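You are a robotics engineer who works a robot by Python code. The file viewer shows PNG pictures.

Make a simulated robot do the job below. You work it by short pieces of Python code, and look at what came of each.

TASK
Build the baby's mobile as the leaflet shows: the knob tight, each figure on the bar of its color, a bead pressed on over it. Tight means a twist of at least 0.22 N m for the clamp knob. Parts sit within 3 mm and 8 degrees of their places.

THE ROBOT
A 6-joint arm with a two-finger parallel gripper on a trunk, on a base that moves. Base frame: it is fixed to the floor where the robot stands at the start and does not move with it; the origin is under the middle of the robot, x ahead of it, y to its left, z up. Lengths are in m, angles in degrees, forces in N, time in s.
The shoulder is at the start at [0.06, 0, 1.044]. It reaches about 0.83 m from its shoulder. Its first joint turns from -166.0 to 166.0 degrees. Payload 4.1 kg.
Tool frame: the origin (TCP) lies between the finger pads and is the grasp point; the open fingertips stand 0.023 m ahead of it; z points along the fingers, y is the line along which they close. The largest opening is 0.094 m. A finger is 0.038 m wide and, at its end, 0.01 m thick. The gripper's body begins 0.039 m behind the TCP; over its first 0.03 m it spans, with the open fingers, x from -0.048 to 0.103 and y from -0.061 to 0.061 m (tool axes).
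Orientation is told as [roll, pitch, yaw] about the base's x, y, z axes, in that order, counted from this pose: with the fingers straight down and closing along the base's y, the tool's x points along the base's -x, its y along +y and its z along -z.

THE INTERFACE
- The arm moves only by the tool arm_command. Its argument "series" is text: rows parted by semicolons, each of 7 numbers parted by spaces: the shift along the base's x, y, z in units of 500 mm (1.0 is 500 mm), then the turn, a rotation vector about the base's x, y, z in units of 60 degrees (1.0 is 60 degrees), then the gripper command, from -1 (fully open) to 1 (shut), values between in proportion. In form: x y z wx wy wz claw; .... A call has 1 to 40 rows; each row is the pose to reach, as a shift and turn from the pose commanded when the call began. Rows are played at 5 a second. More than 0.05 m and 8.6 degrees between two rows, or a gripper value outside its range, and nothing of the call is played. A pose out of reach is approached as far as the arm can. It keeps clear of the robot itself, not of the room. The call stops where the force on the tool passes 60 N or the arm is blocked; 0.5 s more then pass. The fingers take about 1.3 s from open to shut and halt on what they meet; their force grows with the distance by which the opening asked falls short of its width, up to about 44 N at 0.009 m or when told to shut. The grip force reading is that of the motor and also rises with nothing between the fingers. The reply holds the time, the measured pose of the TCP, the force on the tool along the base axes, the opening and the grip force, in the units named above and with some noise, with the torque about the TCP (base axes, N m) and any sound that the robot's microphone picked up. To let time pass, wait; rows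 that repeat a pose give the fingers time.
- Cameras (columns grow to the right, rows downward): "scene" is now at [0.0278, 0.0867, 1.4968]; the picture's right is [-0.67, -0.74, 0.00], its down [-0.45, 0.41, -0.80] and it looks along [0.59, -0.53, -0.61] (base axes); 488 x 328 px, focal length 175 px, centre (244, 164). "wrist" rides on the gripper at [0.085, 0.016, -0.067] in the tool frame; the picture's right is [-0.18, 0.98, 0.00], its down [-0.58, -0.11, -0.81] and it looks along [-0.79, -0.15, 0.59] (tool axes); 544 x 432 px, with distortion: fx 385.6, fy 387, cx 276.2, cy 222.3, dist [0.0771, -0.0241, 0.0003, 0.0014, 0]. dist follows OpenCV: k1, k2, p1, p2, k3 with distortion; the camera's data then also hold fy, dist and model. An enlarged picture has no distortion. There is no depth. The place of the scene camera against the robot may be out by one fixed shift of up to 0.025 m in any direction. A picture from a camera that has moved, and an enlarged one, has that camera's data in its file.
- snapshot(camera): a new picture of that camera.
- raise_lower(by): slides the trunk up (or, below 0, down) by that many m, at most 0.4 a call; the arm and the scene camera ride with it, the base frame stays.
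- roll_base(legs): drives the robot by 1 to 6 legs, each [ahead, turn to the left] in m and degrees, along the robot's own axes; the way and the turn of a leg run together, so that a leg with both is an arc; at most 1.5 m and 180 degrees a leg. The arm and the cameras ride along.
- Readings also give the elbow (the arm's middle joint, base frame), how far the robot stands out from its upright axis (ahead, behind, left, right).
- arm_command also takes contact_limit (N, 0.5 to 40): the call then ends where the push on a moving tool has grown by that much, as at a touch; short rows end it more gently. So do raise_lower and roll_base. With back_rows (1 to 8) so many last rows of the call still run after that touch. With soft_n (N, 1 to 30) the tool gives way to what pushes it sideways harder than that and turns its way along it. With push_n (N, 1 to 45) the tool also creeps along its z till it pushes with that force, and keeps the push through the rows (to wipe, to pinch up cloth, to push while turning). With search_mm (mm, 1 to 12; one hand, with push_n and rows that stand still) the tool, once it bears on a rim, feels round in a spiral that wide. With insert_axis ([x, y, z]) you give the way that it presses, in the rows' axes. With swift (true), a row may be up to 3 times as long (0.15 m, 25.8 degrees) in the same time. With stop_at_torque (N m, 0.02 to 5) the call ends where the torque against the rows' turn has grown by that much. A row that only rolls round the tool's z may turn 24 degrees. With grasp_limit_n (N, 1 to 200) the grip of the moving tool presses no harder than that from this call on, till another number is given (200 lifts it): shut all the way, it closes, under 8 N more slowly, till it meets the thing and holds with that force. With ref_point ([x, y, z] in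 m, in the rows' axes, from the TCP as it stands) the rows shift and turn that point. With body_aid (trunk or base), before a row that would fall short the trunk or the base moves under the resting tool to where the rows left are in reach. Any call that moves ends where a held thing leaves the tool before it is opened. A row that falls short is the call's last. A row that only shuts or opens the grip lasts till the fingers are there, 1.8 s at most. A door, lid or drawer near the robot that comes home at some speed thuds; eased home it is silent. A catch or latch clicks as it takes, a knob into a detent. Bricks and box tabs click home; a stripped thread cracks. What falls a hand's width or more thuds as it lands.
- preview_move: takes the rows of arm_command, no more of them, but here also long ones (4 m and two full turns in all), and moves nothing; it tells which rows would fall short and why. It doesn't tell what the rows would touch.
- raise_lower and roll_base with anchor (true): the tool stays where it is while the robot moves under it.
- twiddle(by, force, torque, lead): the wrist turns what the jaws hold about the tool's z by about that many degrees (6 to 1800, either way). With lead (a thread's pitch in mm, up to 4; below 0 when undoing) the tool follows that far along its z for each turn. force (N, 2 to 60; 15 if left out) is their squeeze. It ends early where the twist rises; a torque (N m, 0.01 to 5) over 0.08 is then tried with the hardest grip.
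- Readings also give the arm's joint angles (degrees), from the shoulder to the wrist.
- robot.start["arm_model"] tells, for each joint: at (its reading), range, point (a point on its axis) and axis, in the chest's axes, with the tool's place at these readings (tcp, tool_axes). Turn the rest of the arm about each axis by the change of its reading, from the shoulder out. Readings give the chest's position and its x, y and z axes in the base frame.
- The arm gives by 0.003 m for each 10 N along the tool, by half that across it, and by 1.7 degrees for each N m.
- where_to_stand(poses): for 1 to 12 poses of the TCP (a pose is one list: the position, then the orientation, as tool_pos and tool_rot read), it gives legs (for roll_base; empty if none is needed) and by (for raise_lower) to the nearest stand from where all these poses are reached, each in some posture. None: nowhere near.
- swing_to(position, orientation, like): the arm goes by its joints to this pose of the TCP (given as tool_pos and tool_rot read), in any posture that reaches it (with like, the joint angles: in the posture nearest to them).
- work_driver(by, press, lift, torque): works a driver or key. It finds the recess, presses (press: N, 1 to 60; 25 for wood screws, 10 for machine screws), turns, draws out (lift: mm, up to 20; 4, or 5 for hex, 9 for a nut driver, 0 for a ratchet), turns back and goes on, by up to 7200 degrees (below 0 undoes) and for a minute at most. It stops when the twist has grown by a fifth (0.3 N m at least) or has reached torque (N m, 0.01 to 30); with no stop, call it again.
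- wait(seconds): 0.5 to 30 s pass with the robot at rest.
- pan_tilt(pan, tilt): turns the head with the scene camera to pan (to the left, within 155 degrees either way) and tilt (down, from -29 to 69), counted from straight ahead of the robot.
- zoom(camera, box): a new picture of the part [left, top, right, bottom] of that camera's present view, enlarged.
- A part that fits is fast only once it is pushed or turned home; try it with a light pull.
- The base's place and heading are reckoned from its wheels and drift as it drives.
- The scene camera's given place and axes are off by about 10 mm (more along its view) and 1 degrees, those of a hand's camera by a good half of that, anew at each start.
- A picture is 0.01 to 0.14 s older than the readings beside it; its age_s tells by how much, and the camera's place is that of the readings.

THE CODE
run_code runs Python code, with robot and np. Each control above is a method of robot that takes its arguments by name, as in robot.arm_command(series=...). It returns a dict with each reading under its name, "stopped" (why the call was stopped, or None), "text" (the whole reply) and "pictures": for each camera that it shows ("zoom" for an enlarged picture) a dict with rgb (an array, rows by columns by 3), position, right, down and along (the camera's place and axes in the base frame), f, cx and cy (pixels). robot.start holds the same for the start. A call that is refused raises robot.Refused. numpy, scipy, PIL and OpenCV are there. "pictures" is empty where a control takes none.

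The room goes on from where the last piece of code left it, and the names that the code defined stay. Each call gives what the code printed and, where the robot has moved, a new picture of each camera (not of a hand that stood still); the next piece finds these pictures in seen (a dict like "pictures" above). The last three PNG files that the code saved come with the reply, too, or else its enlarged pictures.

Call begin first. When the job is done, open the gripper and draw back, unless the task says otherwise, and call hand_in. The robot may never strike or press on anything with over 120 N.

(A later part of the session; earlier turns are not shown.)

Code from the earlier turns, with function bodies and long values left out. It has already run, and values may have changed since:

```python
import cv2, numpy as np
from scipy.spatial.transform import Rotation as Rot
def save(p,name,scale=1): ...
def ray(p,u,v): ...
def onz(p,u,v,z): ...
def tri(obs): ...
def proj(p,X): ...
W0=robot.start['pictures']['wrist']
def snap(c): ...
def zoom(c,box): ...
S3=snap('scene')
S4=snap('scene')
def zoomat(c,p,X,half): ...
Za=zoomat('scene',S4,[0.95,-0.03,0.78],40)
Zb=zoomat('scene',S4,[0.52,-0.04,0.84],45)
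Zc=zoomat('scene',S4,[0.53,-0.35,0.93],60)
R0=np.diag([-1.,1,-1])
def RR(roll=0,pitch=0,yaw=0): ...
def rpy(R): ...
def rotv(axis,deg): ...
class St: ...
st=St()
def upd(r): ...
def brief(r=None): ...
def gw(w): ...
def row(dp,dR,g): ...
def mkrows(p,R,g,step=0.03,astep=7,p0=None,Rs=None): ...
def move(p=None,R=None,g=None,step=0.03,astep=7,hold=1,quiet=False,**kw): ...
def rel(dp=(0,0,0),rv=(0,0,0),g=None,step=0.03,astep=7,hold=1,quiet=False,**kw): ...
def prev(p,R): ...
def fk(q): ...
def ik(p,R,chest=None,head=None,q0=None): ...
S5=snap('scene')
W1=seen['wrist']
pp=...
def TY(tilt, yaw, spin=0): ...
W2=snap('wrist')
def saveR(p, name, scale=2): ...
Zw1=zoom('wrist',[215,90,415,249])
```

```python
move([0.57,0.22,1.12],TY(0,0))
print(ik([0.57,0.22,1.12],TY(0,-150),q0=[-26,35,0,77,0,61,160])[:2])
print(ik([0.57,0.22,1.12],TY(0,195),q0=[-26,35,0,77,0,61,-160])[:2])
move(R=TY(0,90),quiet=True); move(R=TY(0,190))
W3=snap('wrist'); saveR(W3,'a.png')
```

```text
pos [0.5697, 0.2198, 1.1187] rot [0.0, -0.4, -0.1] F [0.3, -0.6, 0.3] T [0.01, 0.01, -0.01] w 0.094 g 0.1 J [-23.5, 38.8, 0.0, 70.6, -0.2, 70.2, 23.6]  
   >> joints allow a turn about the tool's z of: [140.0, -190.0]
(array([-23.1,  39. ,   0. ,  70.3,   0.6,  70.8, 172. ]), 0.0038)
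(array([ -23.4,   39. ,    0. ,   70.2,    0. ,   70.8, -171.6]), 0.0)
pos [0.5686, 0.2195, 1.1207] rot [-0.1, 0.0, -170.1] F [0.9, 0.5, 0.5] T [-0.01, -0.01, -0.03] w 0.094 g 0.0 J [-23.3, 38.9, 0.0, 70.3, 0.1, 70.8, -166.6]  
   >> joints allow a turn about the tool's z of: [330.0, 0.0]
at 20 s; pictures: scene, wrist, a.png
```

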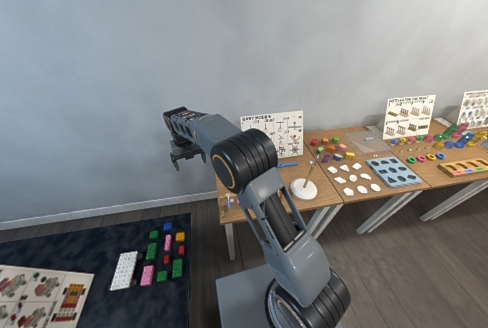

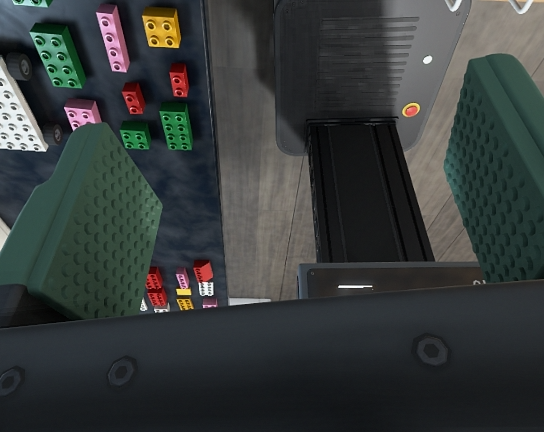

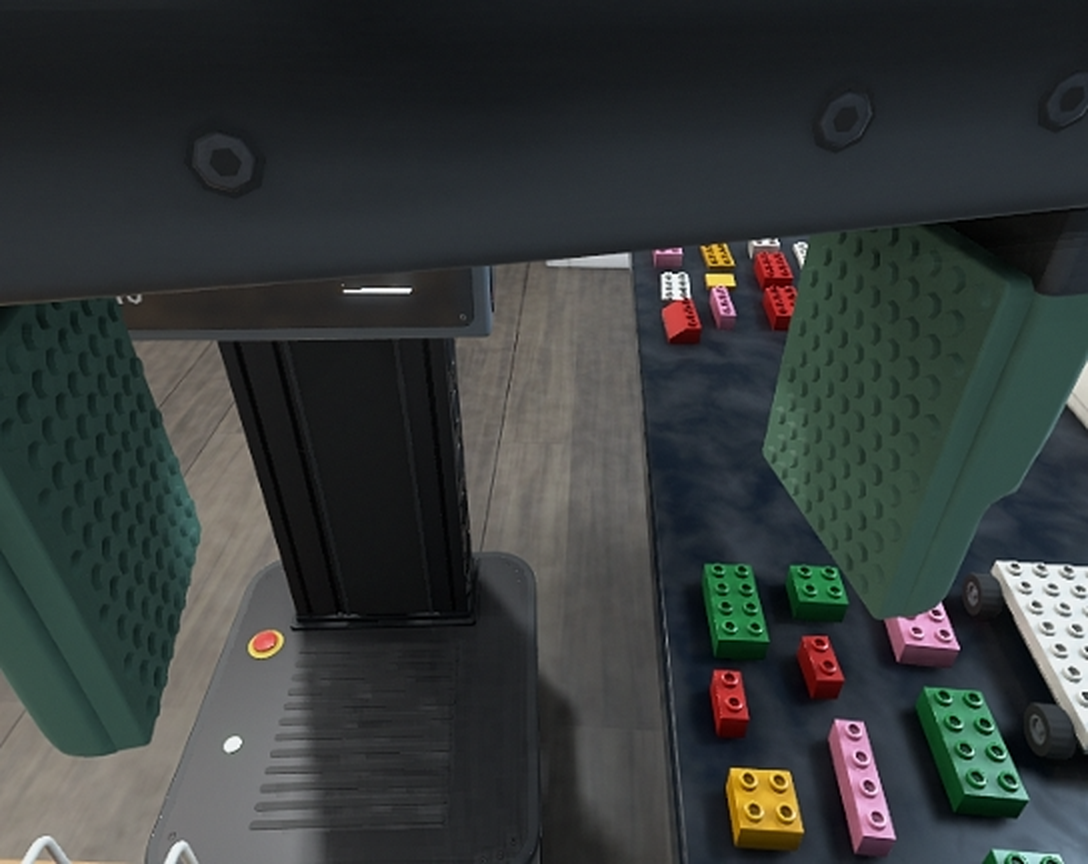

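```python
move([0.50,0.22,1.12],rotv([0,1,0],25)@TY(0,190))
W4=snap('wrist'); saveR(W4,'a.png')
move([0.42,0.2,1.10],rotv([0,1,0],-22)@TY(0,190))
W5=snap('wrist'); saveR(W5,'b.png')
```

```text
pos [0.5007, 0.2215, 1.1227] rot [-4.5, -24.7, -169.2] F [-1.1, 0.1, -1.0] T [-0.02, -0.04, 0.0] w 0.094 g 0.0 J [-23.3, 41.1, 0.0, 69.2, 9.6, 92.9, -168.1]  
   >> joints allow a turn about the tool's z of: [340.0, 0.0]
pos [0.4207, 0.2018, 1.0951] rot [3.8, 21.9, -169.5] F [-0.3, -0.1, -0.6] T [0.03, -0.02, 0.03] w 0.094 g 0.0 J [-34.3, 8.1, 0.0, 123.7, -23.6, 31.6, -137.2]  
   >> joints allow a turn about the tool's z of: [310.0, -30.0]
at 23 s; pictures: scene, wrist, a.png, b.png
```

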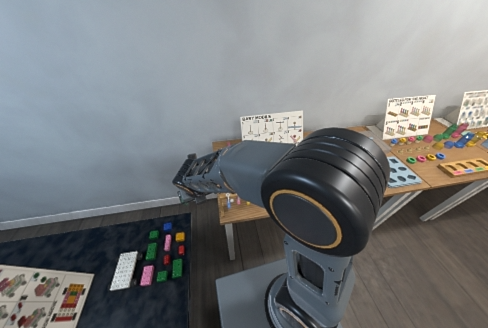

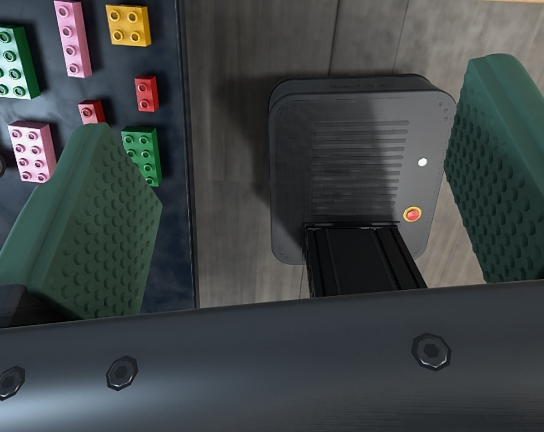

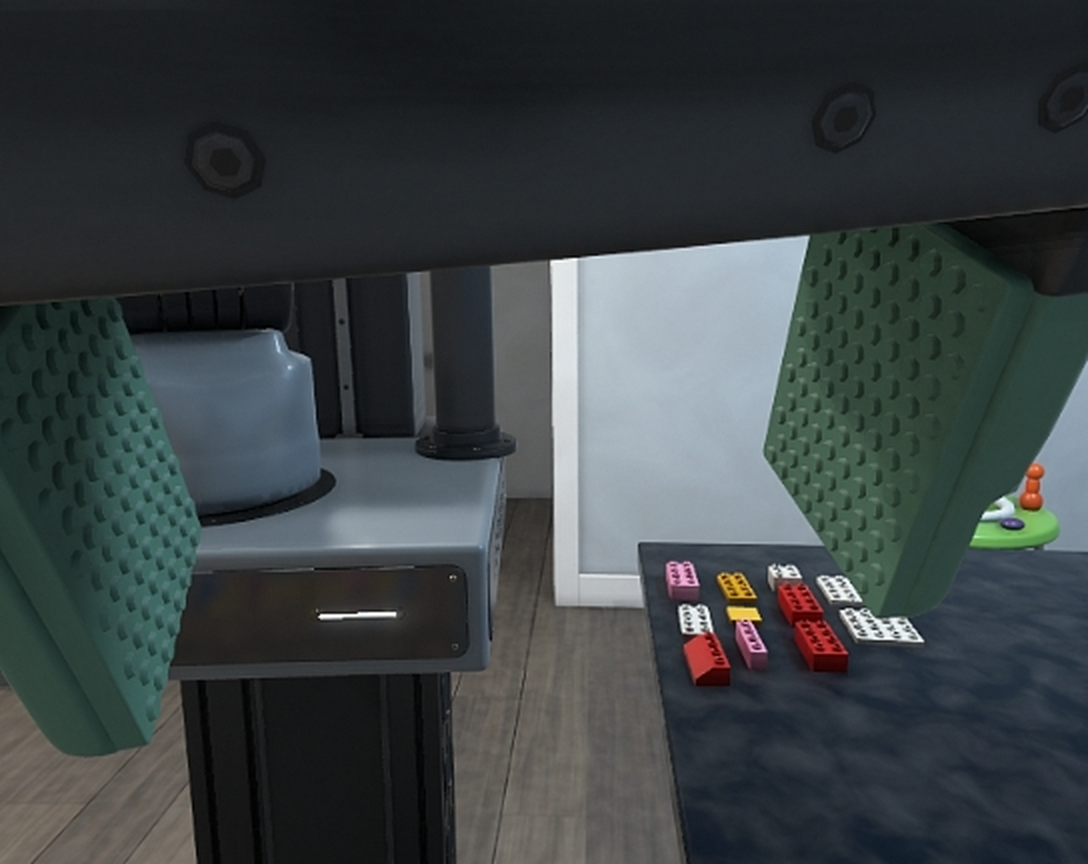

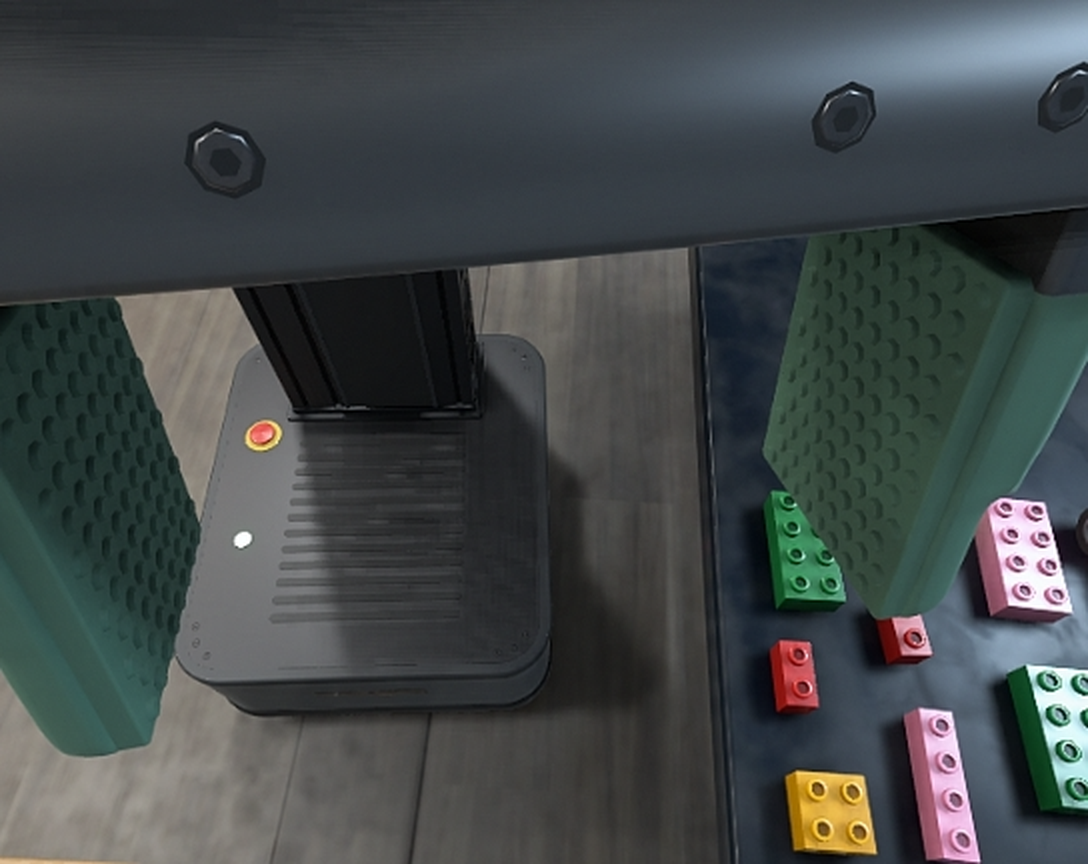

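```python
def un(u,v,s=2): return (544-u/s-0.5,432-v/s-0.5)   # pixel in a turned, scaled wrist picture -> raw
X,e=tri([(W3,*un(265,643)),(W5,*un(263,434))]); print('estop',X,e)
X2,e=tri([(W3,*un(233,745)),(W5,*un(243,539))]); print('dot',X2,e)
zb=X2[2]
for uv in [(550,620),(548,380),(520,337),(480,680),(250,684),(178,650),(235,380),(535,665),(195,678)]: print(uv,onz(W5,*un(*uv),zb))
for uv in [(510,708),(260,715),(545,680)]: print('low',uv,onz(W5,*un(*uv),0.03))
print('shelf low corner',tri([(W3,*un(489,335)),(W4,*un(486,669))]))
o,d=ray(W4,*un(486,548)); print('shelf top',o+d*(0.2-o[0])/d[0])
print('column',onz(W5,*un(290,418),zb),onz(W5,*un(483,418),zb))
move([0.42,0.1,1.15],TY(0,100),quiet=True); move([0.38,0.0,1.2],TY(0,0))
robot.pan_tilt(pan=-30,tilt=55); S6=snap('scene')
Zl=zoomat('scene',S6,[0.5,0.1,0.1],50); save(Zl,'a.png',2)
Zr=zoomat('scene',S6,[0.48,-0.5,0.1],50); save(Zr,'b.png',2)
```

```text
estop [-0.0827 -0.1667  0.2431] [0.0017, 0.0017]
dot [ 0.0727 -0.1657  0.2393] [0.0022, 0.0022]
(550, 620) [0.1845 0.229  0.2393]
(548, 380) [-0.175   0.2339  0.2393]
(520, 337) [-0.2552  0.1923  0.2393]
(480, 680) [0.2548 0.1442 0.2393]
(250, 684) [ 0.2539 -0.1248  0.2393]
(178, 650) [ 0.2127 -0.2167  0.2393]
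(235, 380) [-0.1771 -0.2257  0.2393]
(535, 665) [0.2384 0.2097 0.2393]
(195, 678) [ 0.2455 -0.1895  0.2393]
low (510, 708) [0.2449 0.1758 0.03  ]
low (260, 715) [ 0.2472 -0.1744  0.03  ]
low (545, 680) [0.2075 0.2263 0.03  ]
shelf low corner (array([0.0009, 0.1838, 0.8096]), [0.0005, 0.0005])
shelf top [0.2    0.1971 0.9922]
column [-0.1113 -0.1367  0.2393] [-0.1094  0.1386  0.2393]
pos [0.3831, -0.0015, 1.1988] rot [0.1, 0.4, -0.1] F [-1.0, 0.2, 0.9] T [-0.02, 0.01, -0.04] w 0.094 g 0.0 J [0.2, -7.1, 0.0, 119.0, 0.2, 68.5, -0.1]  
   >> joints allow a turn about the tool's z of: [170.0, -170.0]
at 31 s; pictures: scene, wrist, a.png, b.png
```

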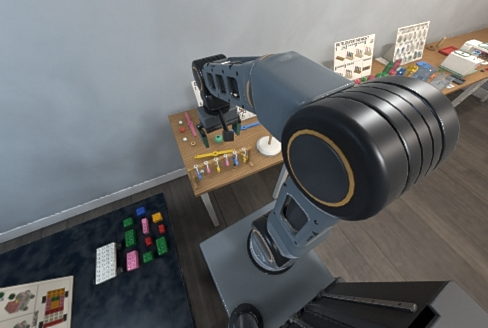

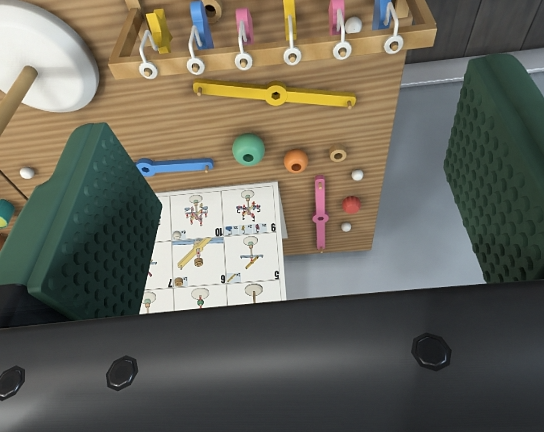

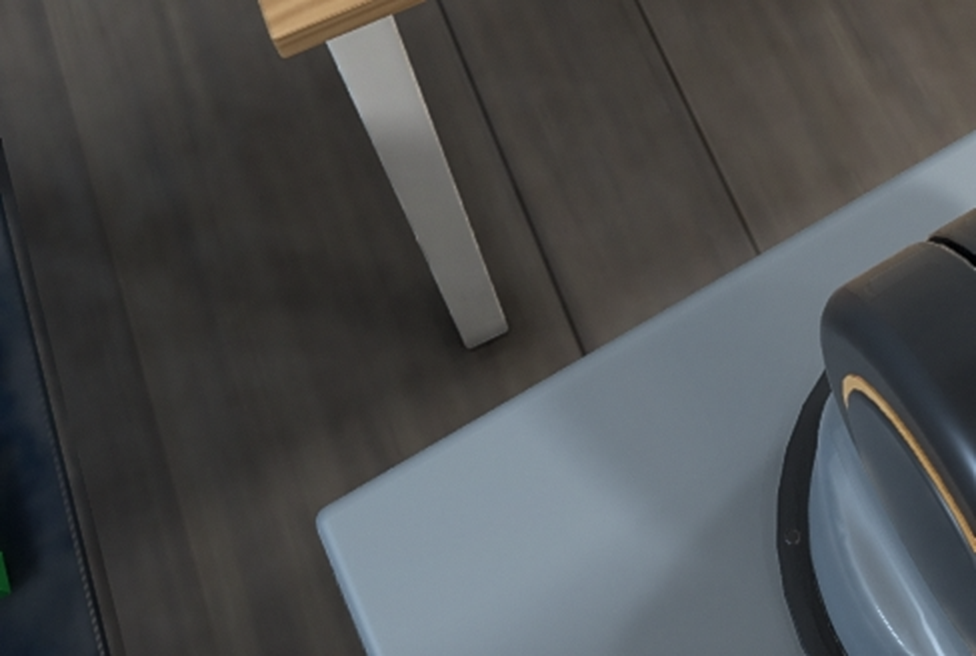

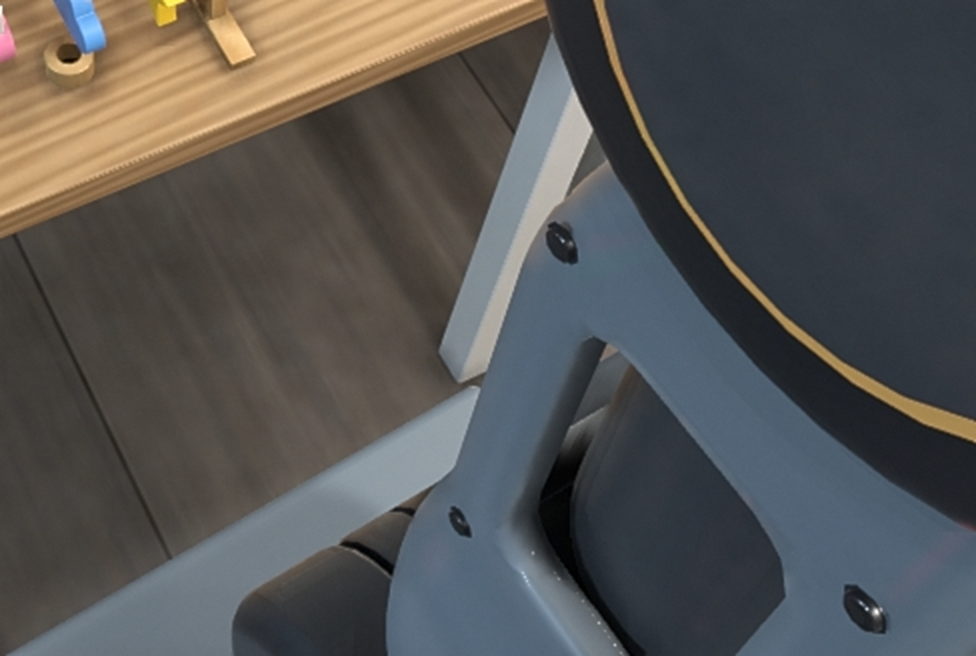

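```python
for W,uv in ((W4,(486,669)),(W3,(489,335))):
    o,d=ray(W,*un(*uv)); print('shelf bottom',o+d*(0.195-o[0])/d[0])
print('left leg',onz(Zl,470/2,350/2,0),onz(Zl,508/2,330/2,0))
print('right leg',onz(Zr,440/2,352/2,0),onz(Zr,461/2,383/2,0))
print('shelf top corners',onz(Zl,316/2,520/2,0.993),onz(Zr,476/2,385/2,0.993))
for P in ([0.79,-0.04,0.8,0,0,0],[0.85,0.06,0.78,0,0,0],[0.94,0.05,0.78,0,-20,0],[1.0,0.05,0.78,0,-40,0],[1.05,-0.13,0.78,0,-40,0],[1.05,-0.13,0.78,0,-60,0]):
    print(P,robot.where_to_stand(poses=[P])['text'].replace('\n',' '))
```

```text
shelf bottom [0.195  0.1958 0.9175]
shelf bottom [0.195  0.1938 0.9219]
left leg [0.5227 0.1206 0.    ] [0.5217 0.0835 0.    ]
right leg [ 0.5137 -0.4846  0.    ] [ 0.4763 -0.4834  0.    ]
shelf top corners [0.1835 0.1832 0.993 ] [ 0.1865 -0.1074  0.993 ]
[0.79, -0.04, 0.8, 0, 0, 0] legs: [[0.225, 0.0], [0.0, 15.0]] by: -0.1
[0.85, 0.06, 0.78, 0, 0, 0] legs: [[0.0, -21.8], [0.4039, 0.0], [0.0, 6.8]] by: -0.4
[0.94, 0.05, 0.78, 0, -20, 0] legs: [[0.0, -21.8], [0.4039, 0.0], [0.0, 6.8]] by: -0.4
[1.0, 0.05, 0.78, 0, -40, 0] legs: [[0.0, -21.8], [0.4039, 0.0], [0.0, 6.8]] by: -0.4
[1.05, -0.13, 0.78, 0, -40, 0] legs: [[0.0, -31.0], [0.4373, 0.0], [0.0, 31.0]] by: -0.4
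[1.05, -0.13, 0.78, 0, -60, 0] legs: [[0.0, -31.0], [0.4373, 0.0], [0.0, 31.0]] by: -0.4
at 31 s; pictures: scene, wrist
```

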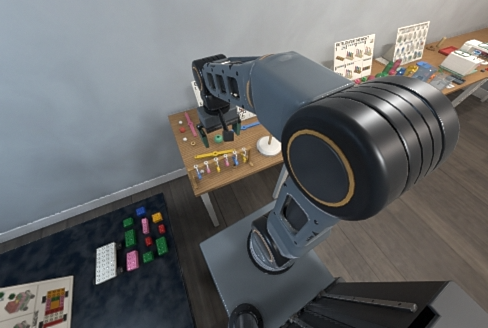

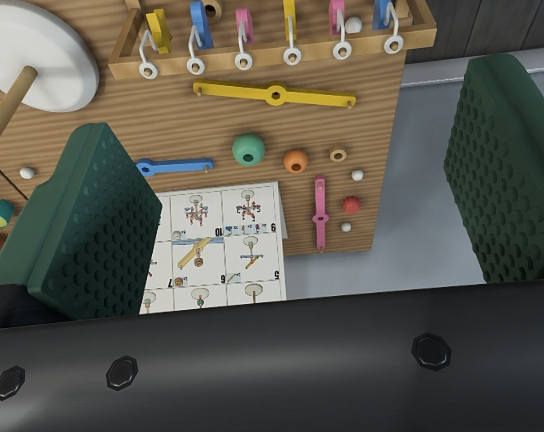

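```python
W6=seen['wrist']
print('brick',tri([(W3,*un(750,779)),(W5,*un(818,789))]))
for W,uvs in ((W5,[(692,250),(724,860)]),(W3,[(633,240),(680,860)]),(W4,[(640,545),(682,860)])):
    for uv in uvs: print(onz(W,*un(*uv),0.735))
print('far corner',tri([(W2,411,145),(W6,372,250),(Za,213/2,200/2)]))
print('pink hub',tri([(W2,311.5,138),(W6,320.5,218),(Za,448/2,321/2)]))
print('near edge',onz(Zb,97/2,626/2,0.755),onz(Zb,970/2,482/2,0.755),onz(W1,115,38,0.755),onz(W0,93,90,0.755))
print(st.r['text'])
```

```text
brick (array([0.4303, 0.3375, 0.7834]), [0.0009, 0.0009])
[0.0404 0.3329 0.735 ]
[0.4568 0.2987 0.735 ]
[-0.3961  0.3749  0.735 ]
[0.4483 0.3029 0.735 ]
[-0.4879  0.3881  0.735 ]
[0.1257 0.3272 0.735 ]
far corner (array([1.1205, 0.0973, 0.7606]), [0.0067, 0.0027, 0.0093])
pink hub (array([ 0.9562, -0.0106,  0.7737]), [0.0034, 0.0048, 0.0082])
near edge [0.4734 0.1438 0.755 ] [ 0.4433 -0.2472  0.755 ] [ 0.4029 -0.539   0.755 ] [ 0.4004 -0.5338  0.755 ]
time_s: 30.0
tool_pos: [0.3831, -0.0015, 1.1988]
tool_rot: [0.1, 0.4, -0.1]
contact_force: [-1.0, 0.2, 0.9]
wrist_torque: [-0.02, 0.01, -0.04]
width: 0.094
grip_force: 0.0
joint angles: [0.2, -7.1, 0.0, 119.0, 0.2, 68.5, -0.1]
elbow: [0.0592, -0.0, 1.4681]
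joints allow a turn about the tool's z of: [170.0, -170.0]
trunk travel left (down, up): [-0.584, 0.006]
robot x, y, heading: [0.001, 0.0028, -0.2]
stands out: [0.431, 0.255, 0.274, 0.268]
chest position: [0.0011, -0.0002, 1.1538]
chest axes: [[1.0, 0.0, 0.0], [0.0, 1.0, -0.0001], [0.0, 0.0001, 1.0]]
head pan, tilt: [-15.0, 45.0]
at 31 s; pictures: none, as the robot has not moved
```

```python
upd(robot.roll_base(legs=[[0,-42],[0.256,0],[0,37.5]])); brief(); print(st.r['robot x, y, heading'],st.r['chest position'],st.r['chest axes'])
robot.pan_tilt(pan=0,tilt=55)
```

```text
pos [0.574, -0.206, 1.1992] rot [0.3, 0.4, -4.3] F [-0.2, 0.2, 0.2] T [0.01, -0.03, 0.0] w 0.094 g 0.2 J [0.2, -7.2, 0.0, 119.1, 0.2, 68.5, -0.2]  
[0.1936, -0.1725, -4.6] [0.1938, -0.1776, 1.1532] [[0.9971, -0.0767, 0.0], [0.0767, 0.9971, 0.0], [0.0, 0.0, 1.0]]
at 38 s; pictures: scene, wrist
```

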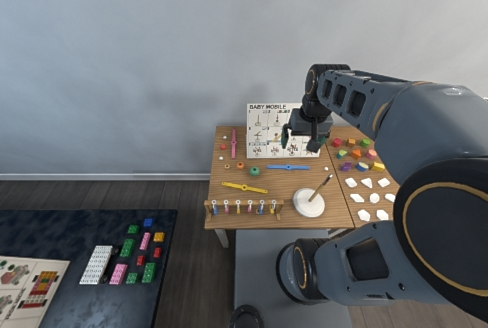

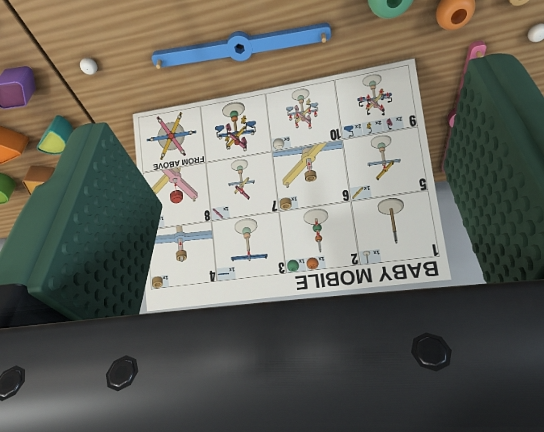

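```python
W7=seen['wrist']; S7=seen['scene']
saveR(zoom('wrist',[130,85,280,204]),'a.png')
saveR(zoom('wrist',[265,55,425,182]),'b.png')
saveR(zoom('wrist',[200,160,400,319]),'c.png')
```

```text
at 38 s; pictures: a.png, b.png, c.png
```

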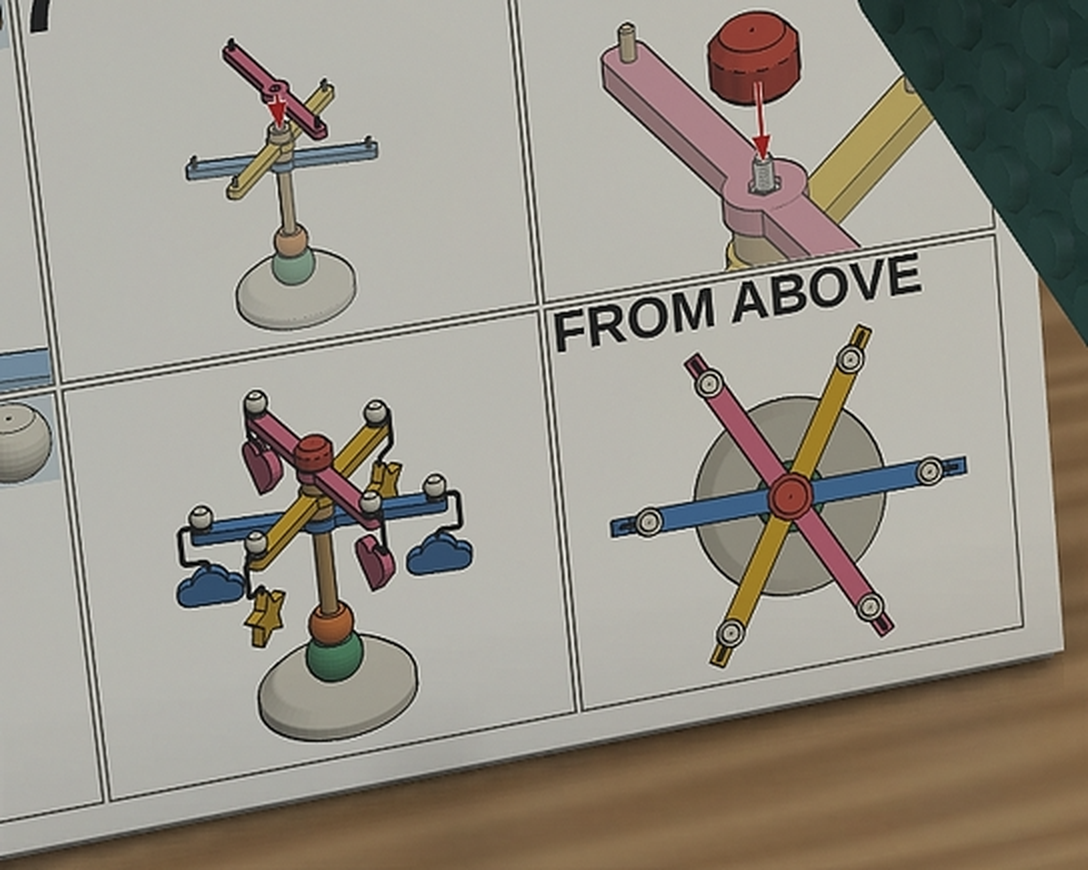

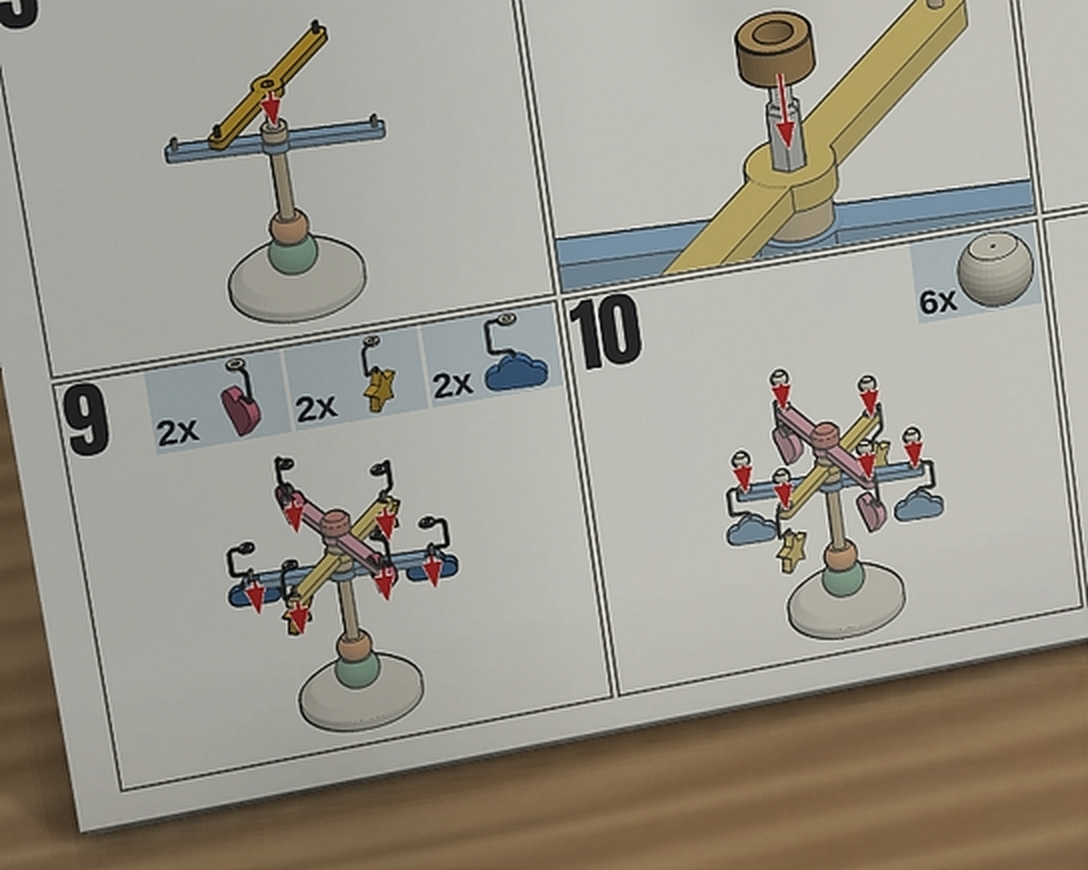

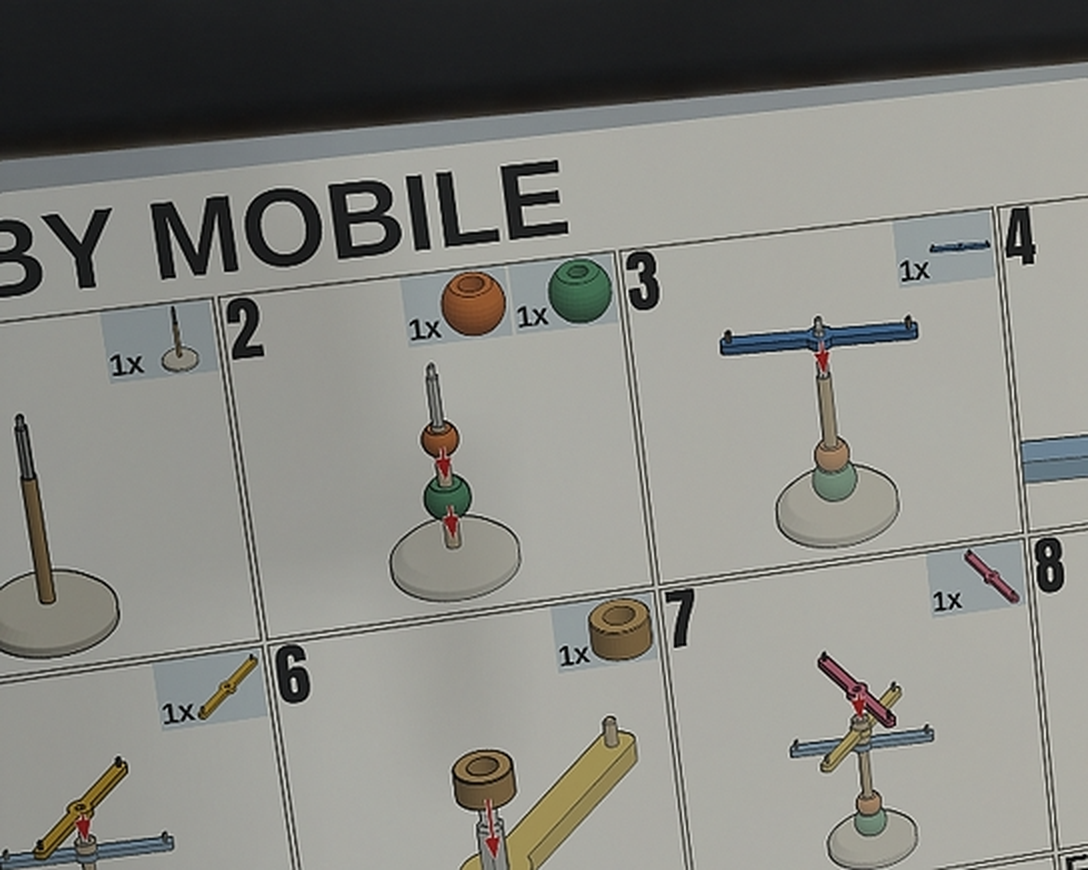

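```python
# nominal hand-eye from the readings
def handeye(p,r):
    R=RR(*r['tool_rot']); t=np.array(r['tool_pos'])
    return R.T@(np.array(p['position'])-t), R.T@np.array([p['right'],p['down'],p['along']]).T
tC,RC=handeye(W0,robot.start); print(tC,RC)
def lookpose(cam,tgt,roll=0,uv=(276,170)):
    # TCP pose with the camera at cam and tgt at pixel uv; roll 0: fingers as far down as possible
    d=np.array(tgt,float)-cam; d/=np.linalg.norm(d)
    a=RC@np.array([(uv[0]-276.2)/385.6,(uv[1]-222.3)/387,1]); a/=np.linalg.norm(a)
    R=Rot.align_vectors([d,[0,0,-1]],[a,[0,0,1]],weights=[1e4,1])[0].as_matrix()
    R=rotv(d,roll)@R
    return np.array(cam)-R@tC,R
for roll in (0,-30,-50,-70):
    p,R=lookpose([0.85,0.14,0.99],[1.05,-0.22,0.77],roll); print(roll,p,rpy(R),R[:,2],ik(p,R)[:2])
for roll in (0,30,50,70):
    p,R=lookpose([0.76,-0.62,1.02],[1.03,-0.42,0.77],roll); print(roll,p,rpy(R),R[:,2],ik(p,R)[:2])
```

```text
[ 0.0842  0.0164 -0.0676] [[-0.1843 -0.5823 -0.7918]
 [ 0.9829 -0.1101 -0.1477]
 [-0.0011 -0.8055  0.5926]]
0 [0.8985 0.0514 0.9485] [ -3.0026 -15.6484 -49.9409] [ 0.1333 -0.2399 -0.9616] (array([-28.3,  86.4,   0. ,  12.8, -16.2,  75.9,  77. ]), 0.0208)
-30 [0.9031 0.0546 0.9475] [-28.138   -6.1957 -30.6954] [-0.1589 -0.4541 -0.8767] (array([-29.7,  86.7,   0. ,  12.8, -21. ,  87. ,  57.2]), 0.073)
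-50 [0.9053 0.057  0.9455] [-42.5312   3.9996 -20.9182] [-0.2894 -0.6131 -0.7351] (array([-31.4,  87.8,   0. ,  12.8, -27.9,  93.6,  43. ]), 0.1035)
-70 [0.9064 0.0593 0.9427] [-55.4623  16.2108 -13.7106] [-0.349  -0.7628 -0.5444] (array([-33.6,  89.7,   0. ,  12.8, -38. ,  99.2,  26.5]), 0.1273)
0 [ 0.8357 -0.5647  0.964 ] [-1.3654 -7.262  47.2073] [ 0.1033  0.0765 -0.9917] (array([ 30.7,  84.7,   0. ,  12.8,   7.2,  75.2, -83.3]), 0.0271)
30 [ 0.8381 -0.5697  0.9625] [22.8009 -7.2787 25.9289] [-0.0644  0.3996 -0.9144] (array([ 33.3,  85.1,   0. ,  12.7,  16.7,  85.5, -64.8]), 0.0747)
50 [ 0.8385 -0.5729  0.9604] [38.1474 -2.4959 12.5954] [-0.1013  0.6103 -0.7857] (array([ 35.7,  86.3,   0. ,  12.7,  26.2,  91.1, -50.9]), 0.1)
70 [ 0.8379 -0.5755  0.9577] [52.0453  5.4932  0.9444] [-0.0719  0.7874 -0.6122] (array([ 38.4,  88.2,   0. ,  12.7,  38.2,  95.4, -34.9]), 0.1171)
at 38 s; pictures: none, as the robot has not moved
```

```python
for roll in (20,40,60):
    p,R=lookpose([0.85,0.14,1.0],[1.05,-0.22,0.77],roll); print(roll,p,rpy(R),R[:,2],ik(p,R)[:2])
for roll in (-20,-40,-60):
    p,R=lookpose([0.79,-0.60,1.02],[1.03,-0.42,0.77],roll); print(roll,p,rpy(R),R[:,2],ik(p,R)[:2])
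p,R=lookpose([0.85,0.14,1.0],[1.05,-0.22,0.77],30)
move([0.68,0.03,1.15],TY(10,-30),quiet=True)
move(p,R)
W8=snap('wrist'); print(proj(W8,[1.05,-0.135,0.77]))
saveR(zoom('wrist',[150,60,430,282]),'a.png')
```

```text
20 [0.8946 0.0506 0.9559] [ 15.2455 -15.7192 -64.5772] [ 0.3497 -0.1232 -0.9287] (array([-28.1,  71.8,   0. ,  40.9, -18.6,  52.6,  95.7]), 0.0)
40 [0.8913 0.05   0.954 ] [ 32.9146 -12.4506 -78.7393] [ 0.5683 -0.0714 -0.8197] (array([-28.9,  62.8,   0. ,  62.4, -37.7,  29.4, 128.7]), 0.0)
60 [0.8886 0.0502 0.9513] [ 49.0359  -5.3196 -91.0784] [ 0.7538 -0.075  -0.6528] (array([-30.5,  60.8,   0. ,  72.9,  93.7, -23.6,  10.9]), 0.0)
-20 [ 0.8603 -0.5433  0.9586] [-15.4221   0.423   60.8514] [ 0.2288 -0.1357 -0.964 ] (array([ 26.4,  85.5,   0. ,  12.8,   0. ,  65.4, -91.7]), 0.0048)
-40 [ 0.8574 -0.5412  0.9573] [-28.7376   8.1061  72.7353] [ 0.4224 -0.2608 -0.8681] (array([  26.2,   67.2,    0. ,   51.5,   -1. ,   31.5, -104.7]), 0.0)
-60 [ 0.8543 -0.5402  0.9551] [-40.6162  18.191   82.8942] [ 0.6167 -0.3157 -0.7211] (array([  27.2,   62.1,    0. ,   67. , -156.3,   -7.7,   36.5]), 0.0)
pos [0.8916, 0.0523, 0.9525] rot [24.3, -14.5, -71.9] F [0.4, 0.4, -0.5] T [0.0, 0.01, -0.02] w 0.094 g 0.1 J [-28.6, 65.9, 0.0, 54.4, -25.4, 38.9, 109.9]  
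   >> joints allow a turn about the tool's z of: [60.0, -280.0]
[[295.4887 120.381 ]]
at 43 s; pictures: scene, wrist, a.png
```

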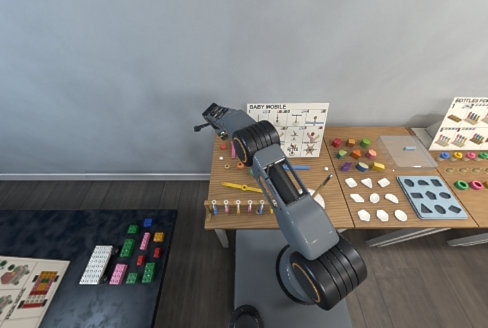

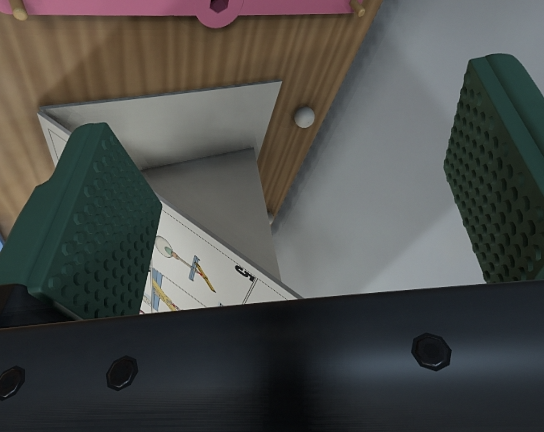

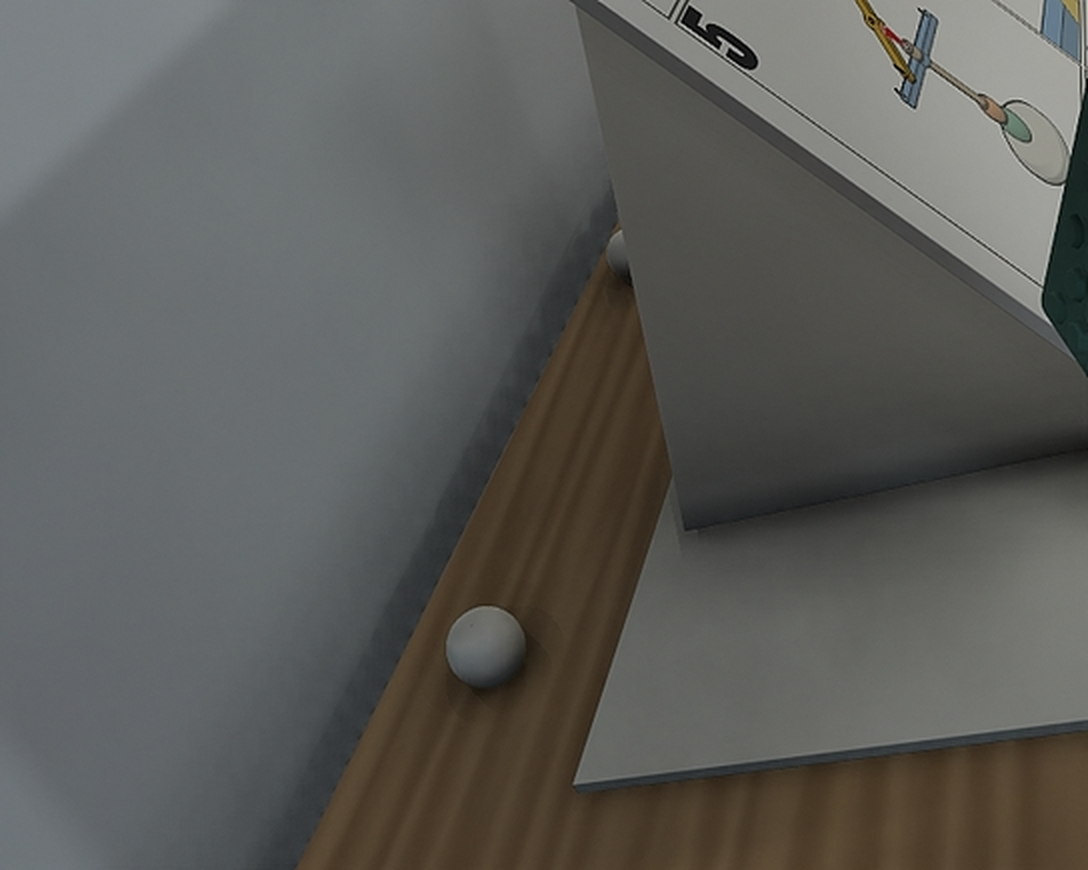

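```python
ZT=0.757
print('bead5',onz(W8,305,117,ZT+0.01),'bead6',onz(W8,268,217,ZT+0.011))
print('plate corner',onz(W8,282,82,ZT+0.002),'front corner',onz(W8,38,111,ZT+.002),'gusset',onz(W8,254,148,ZT+.003),onz(W8,143,170,ZT+.003))
print('table far edge',onz(W8,381,5,ZT),onz(W8,320,130,ZT),onz(W8,273,220,ZT))
print('leaflet', tri([(W7,451,278),(S7,247,104)]),tri([(W7,415,59),(S7,247,158)]),tri([(W7,134,114),(S7,319,156)]))
move([0.72,0.0,1.12],TY(10,-30),quiet=True)
move([0.70,-0.25,1.2],TY(10,0),quiet=True)
move([0.70,-0.5,1.17],TY(10,30),quiet=True)
p,R=lookpose([0.80,-0.62,1.04],[1.03,-0.40,0.77],-35); print(ik(p,R))
```

```text
bead5 [ 1.0637 -0.1367  0.767 ] bead6 [ 1.0616 -0.3364  0.768 ]
plate corner [ 1.0288 -0.0921  0.759 ] front corner [ 0.8317 -0.0826  0.759 ] gusset [ 1.0143 -0.1769  0.76  ] [ 0.8949 -0.1706  0.76  ]
table far edge [ 1.1119 -0.0298  0.757 ] [ 1.103  -0.1772  0.757 ] [ 1.0843 -0.3754  0.757 ]
leaflet (array([ 0.9834, -0.0844,  1.0254]), [0.0042, 0.0042]) (array([ 0.8267, -0.0779,  0.781 ]), [0.0066, 0.0066]) (array([ 0.6895, -0.3812,  0.9551]), [0.0015, 0.0015])
(array([  27.8,   70.9,    0. ,   39.8,    3.7,   43.5, -112.5]), 0.0, array([[ 0.2535, -0.1818,  0.9924],
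       [ 0.2535, -0.1817,  1.1533],
       [ 0.3284, -0.2288,  1.1839],
       [ 0.5133, -0.3451,  1.2212],
       [ 0.6094, -0.4056,  1.2169],
       [ 0.7907, -0.5198,  1.136 ],
       [ 0.8182, -0.5335,  1.073 ]]))
at 50 s; pictures: scene, wrist
```

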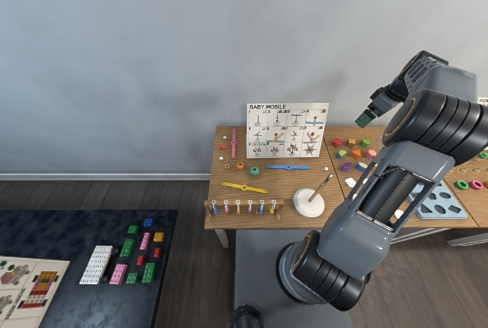

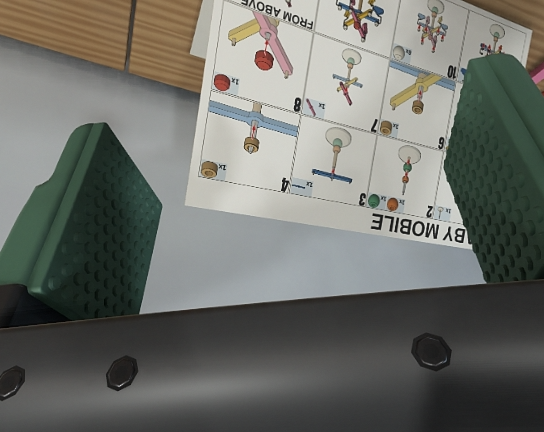

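```python
W9=seen['wrist']
move([0.66,-0.2,1.22],TY(0,0),quiet=True)
move([0.62,0.0,1.22],TY(0,0),quiet=True)
robot.pan_tilt(pan=0,tilt=35)
HS=[]
def handshot(name):
    S=snap('scene'); c=st.p-0.08*st.R[:,2]; Z=zoomat('scene',S,c,75); HS.append((Z,st.p.copy(),st.R.copy(),list(st.r['joint angles'])))
    im=cv2.resize(np.ascontiguousarray(Z['rgb']),None,fx=2,fy=2,interpolation=cv2.INTER_CUBIC)
    for P,col in ((st.p,(255,0,0)),(st.p+st.R@tC,(0,255,0)),(st.p-0.177*st.R[:,2],(255,255,0))):
        u,v=proj(Z,P)[0]*2; cv2.circle(im,(int(u),int(v)),4,col,-1)
    save(im,name)
move([0.68,-0.18,1.3],TY(35,0)); handshot('a.png')
move([0.68,-0.18,1.3],TY(35,0,90)); handshot('b.png')
move([0.68,-0.18,1.3],TY(35,0,-90)); handshot('c.png')
```

```text
pos [0.6801, -0.1787, 1.2998] rot [0.0, -35.0, 0.5] F [-1.2, -0.5, 0.0] T [0.0, -0.01, -0.01] w 0.094 g 0.2 J [-4.6, -9.1, 0.0, 109.1, 0.3, 45.0, -0.4]  
   >> joints allow a turn about the tool's z of: [170.0, -170.0]
pos [0.6793, -0.1808, 1.2993] rot [-34.7, 0.3, 89.6] F [-0.8, -0.4, -0.3] T [-0.01, 0.01, 0.01] w 0.094 g 0.0 J [-4.6, -9.0, 0.0, 109.0, -0.6, 45.4, -89.3]  
   >> joints allow a turn about the tool's z of: [260.0, -80.0]
pos [0.6806, -0.1801, 1.2999] rot [35.0, 0.0, -90.4] F [0.9, 0.2, 0.2] T [-0.03, 0.01, -0.01] w 0.094 g 0.0 J [-4.7, -9.1, 0.0, 109.0, -0.6, 45.1, 91.0]  
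   >> joints allow a turn about the tool's z of: [80.0, -260.0]
at 66 s; pictures: scene, wrist, a.png, b.png, c.png
```

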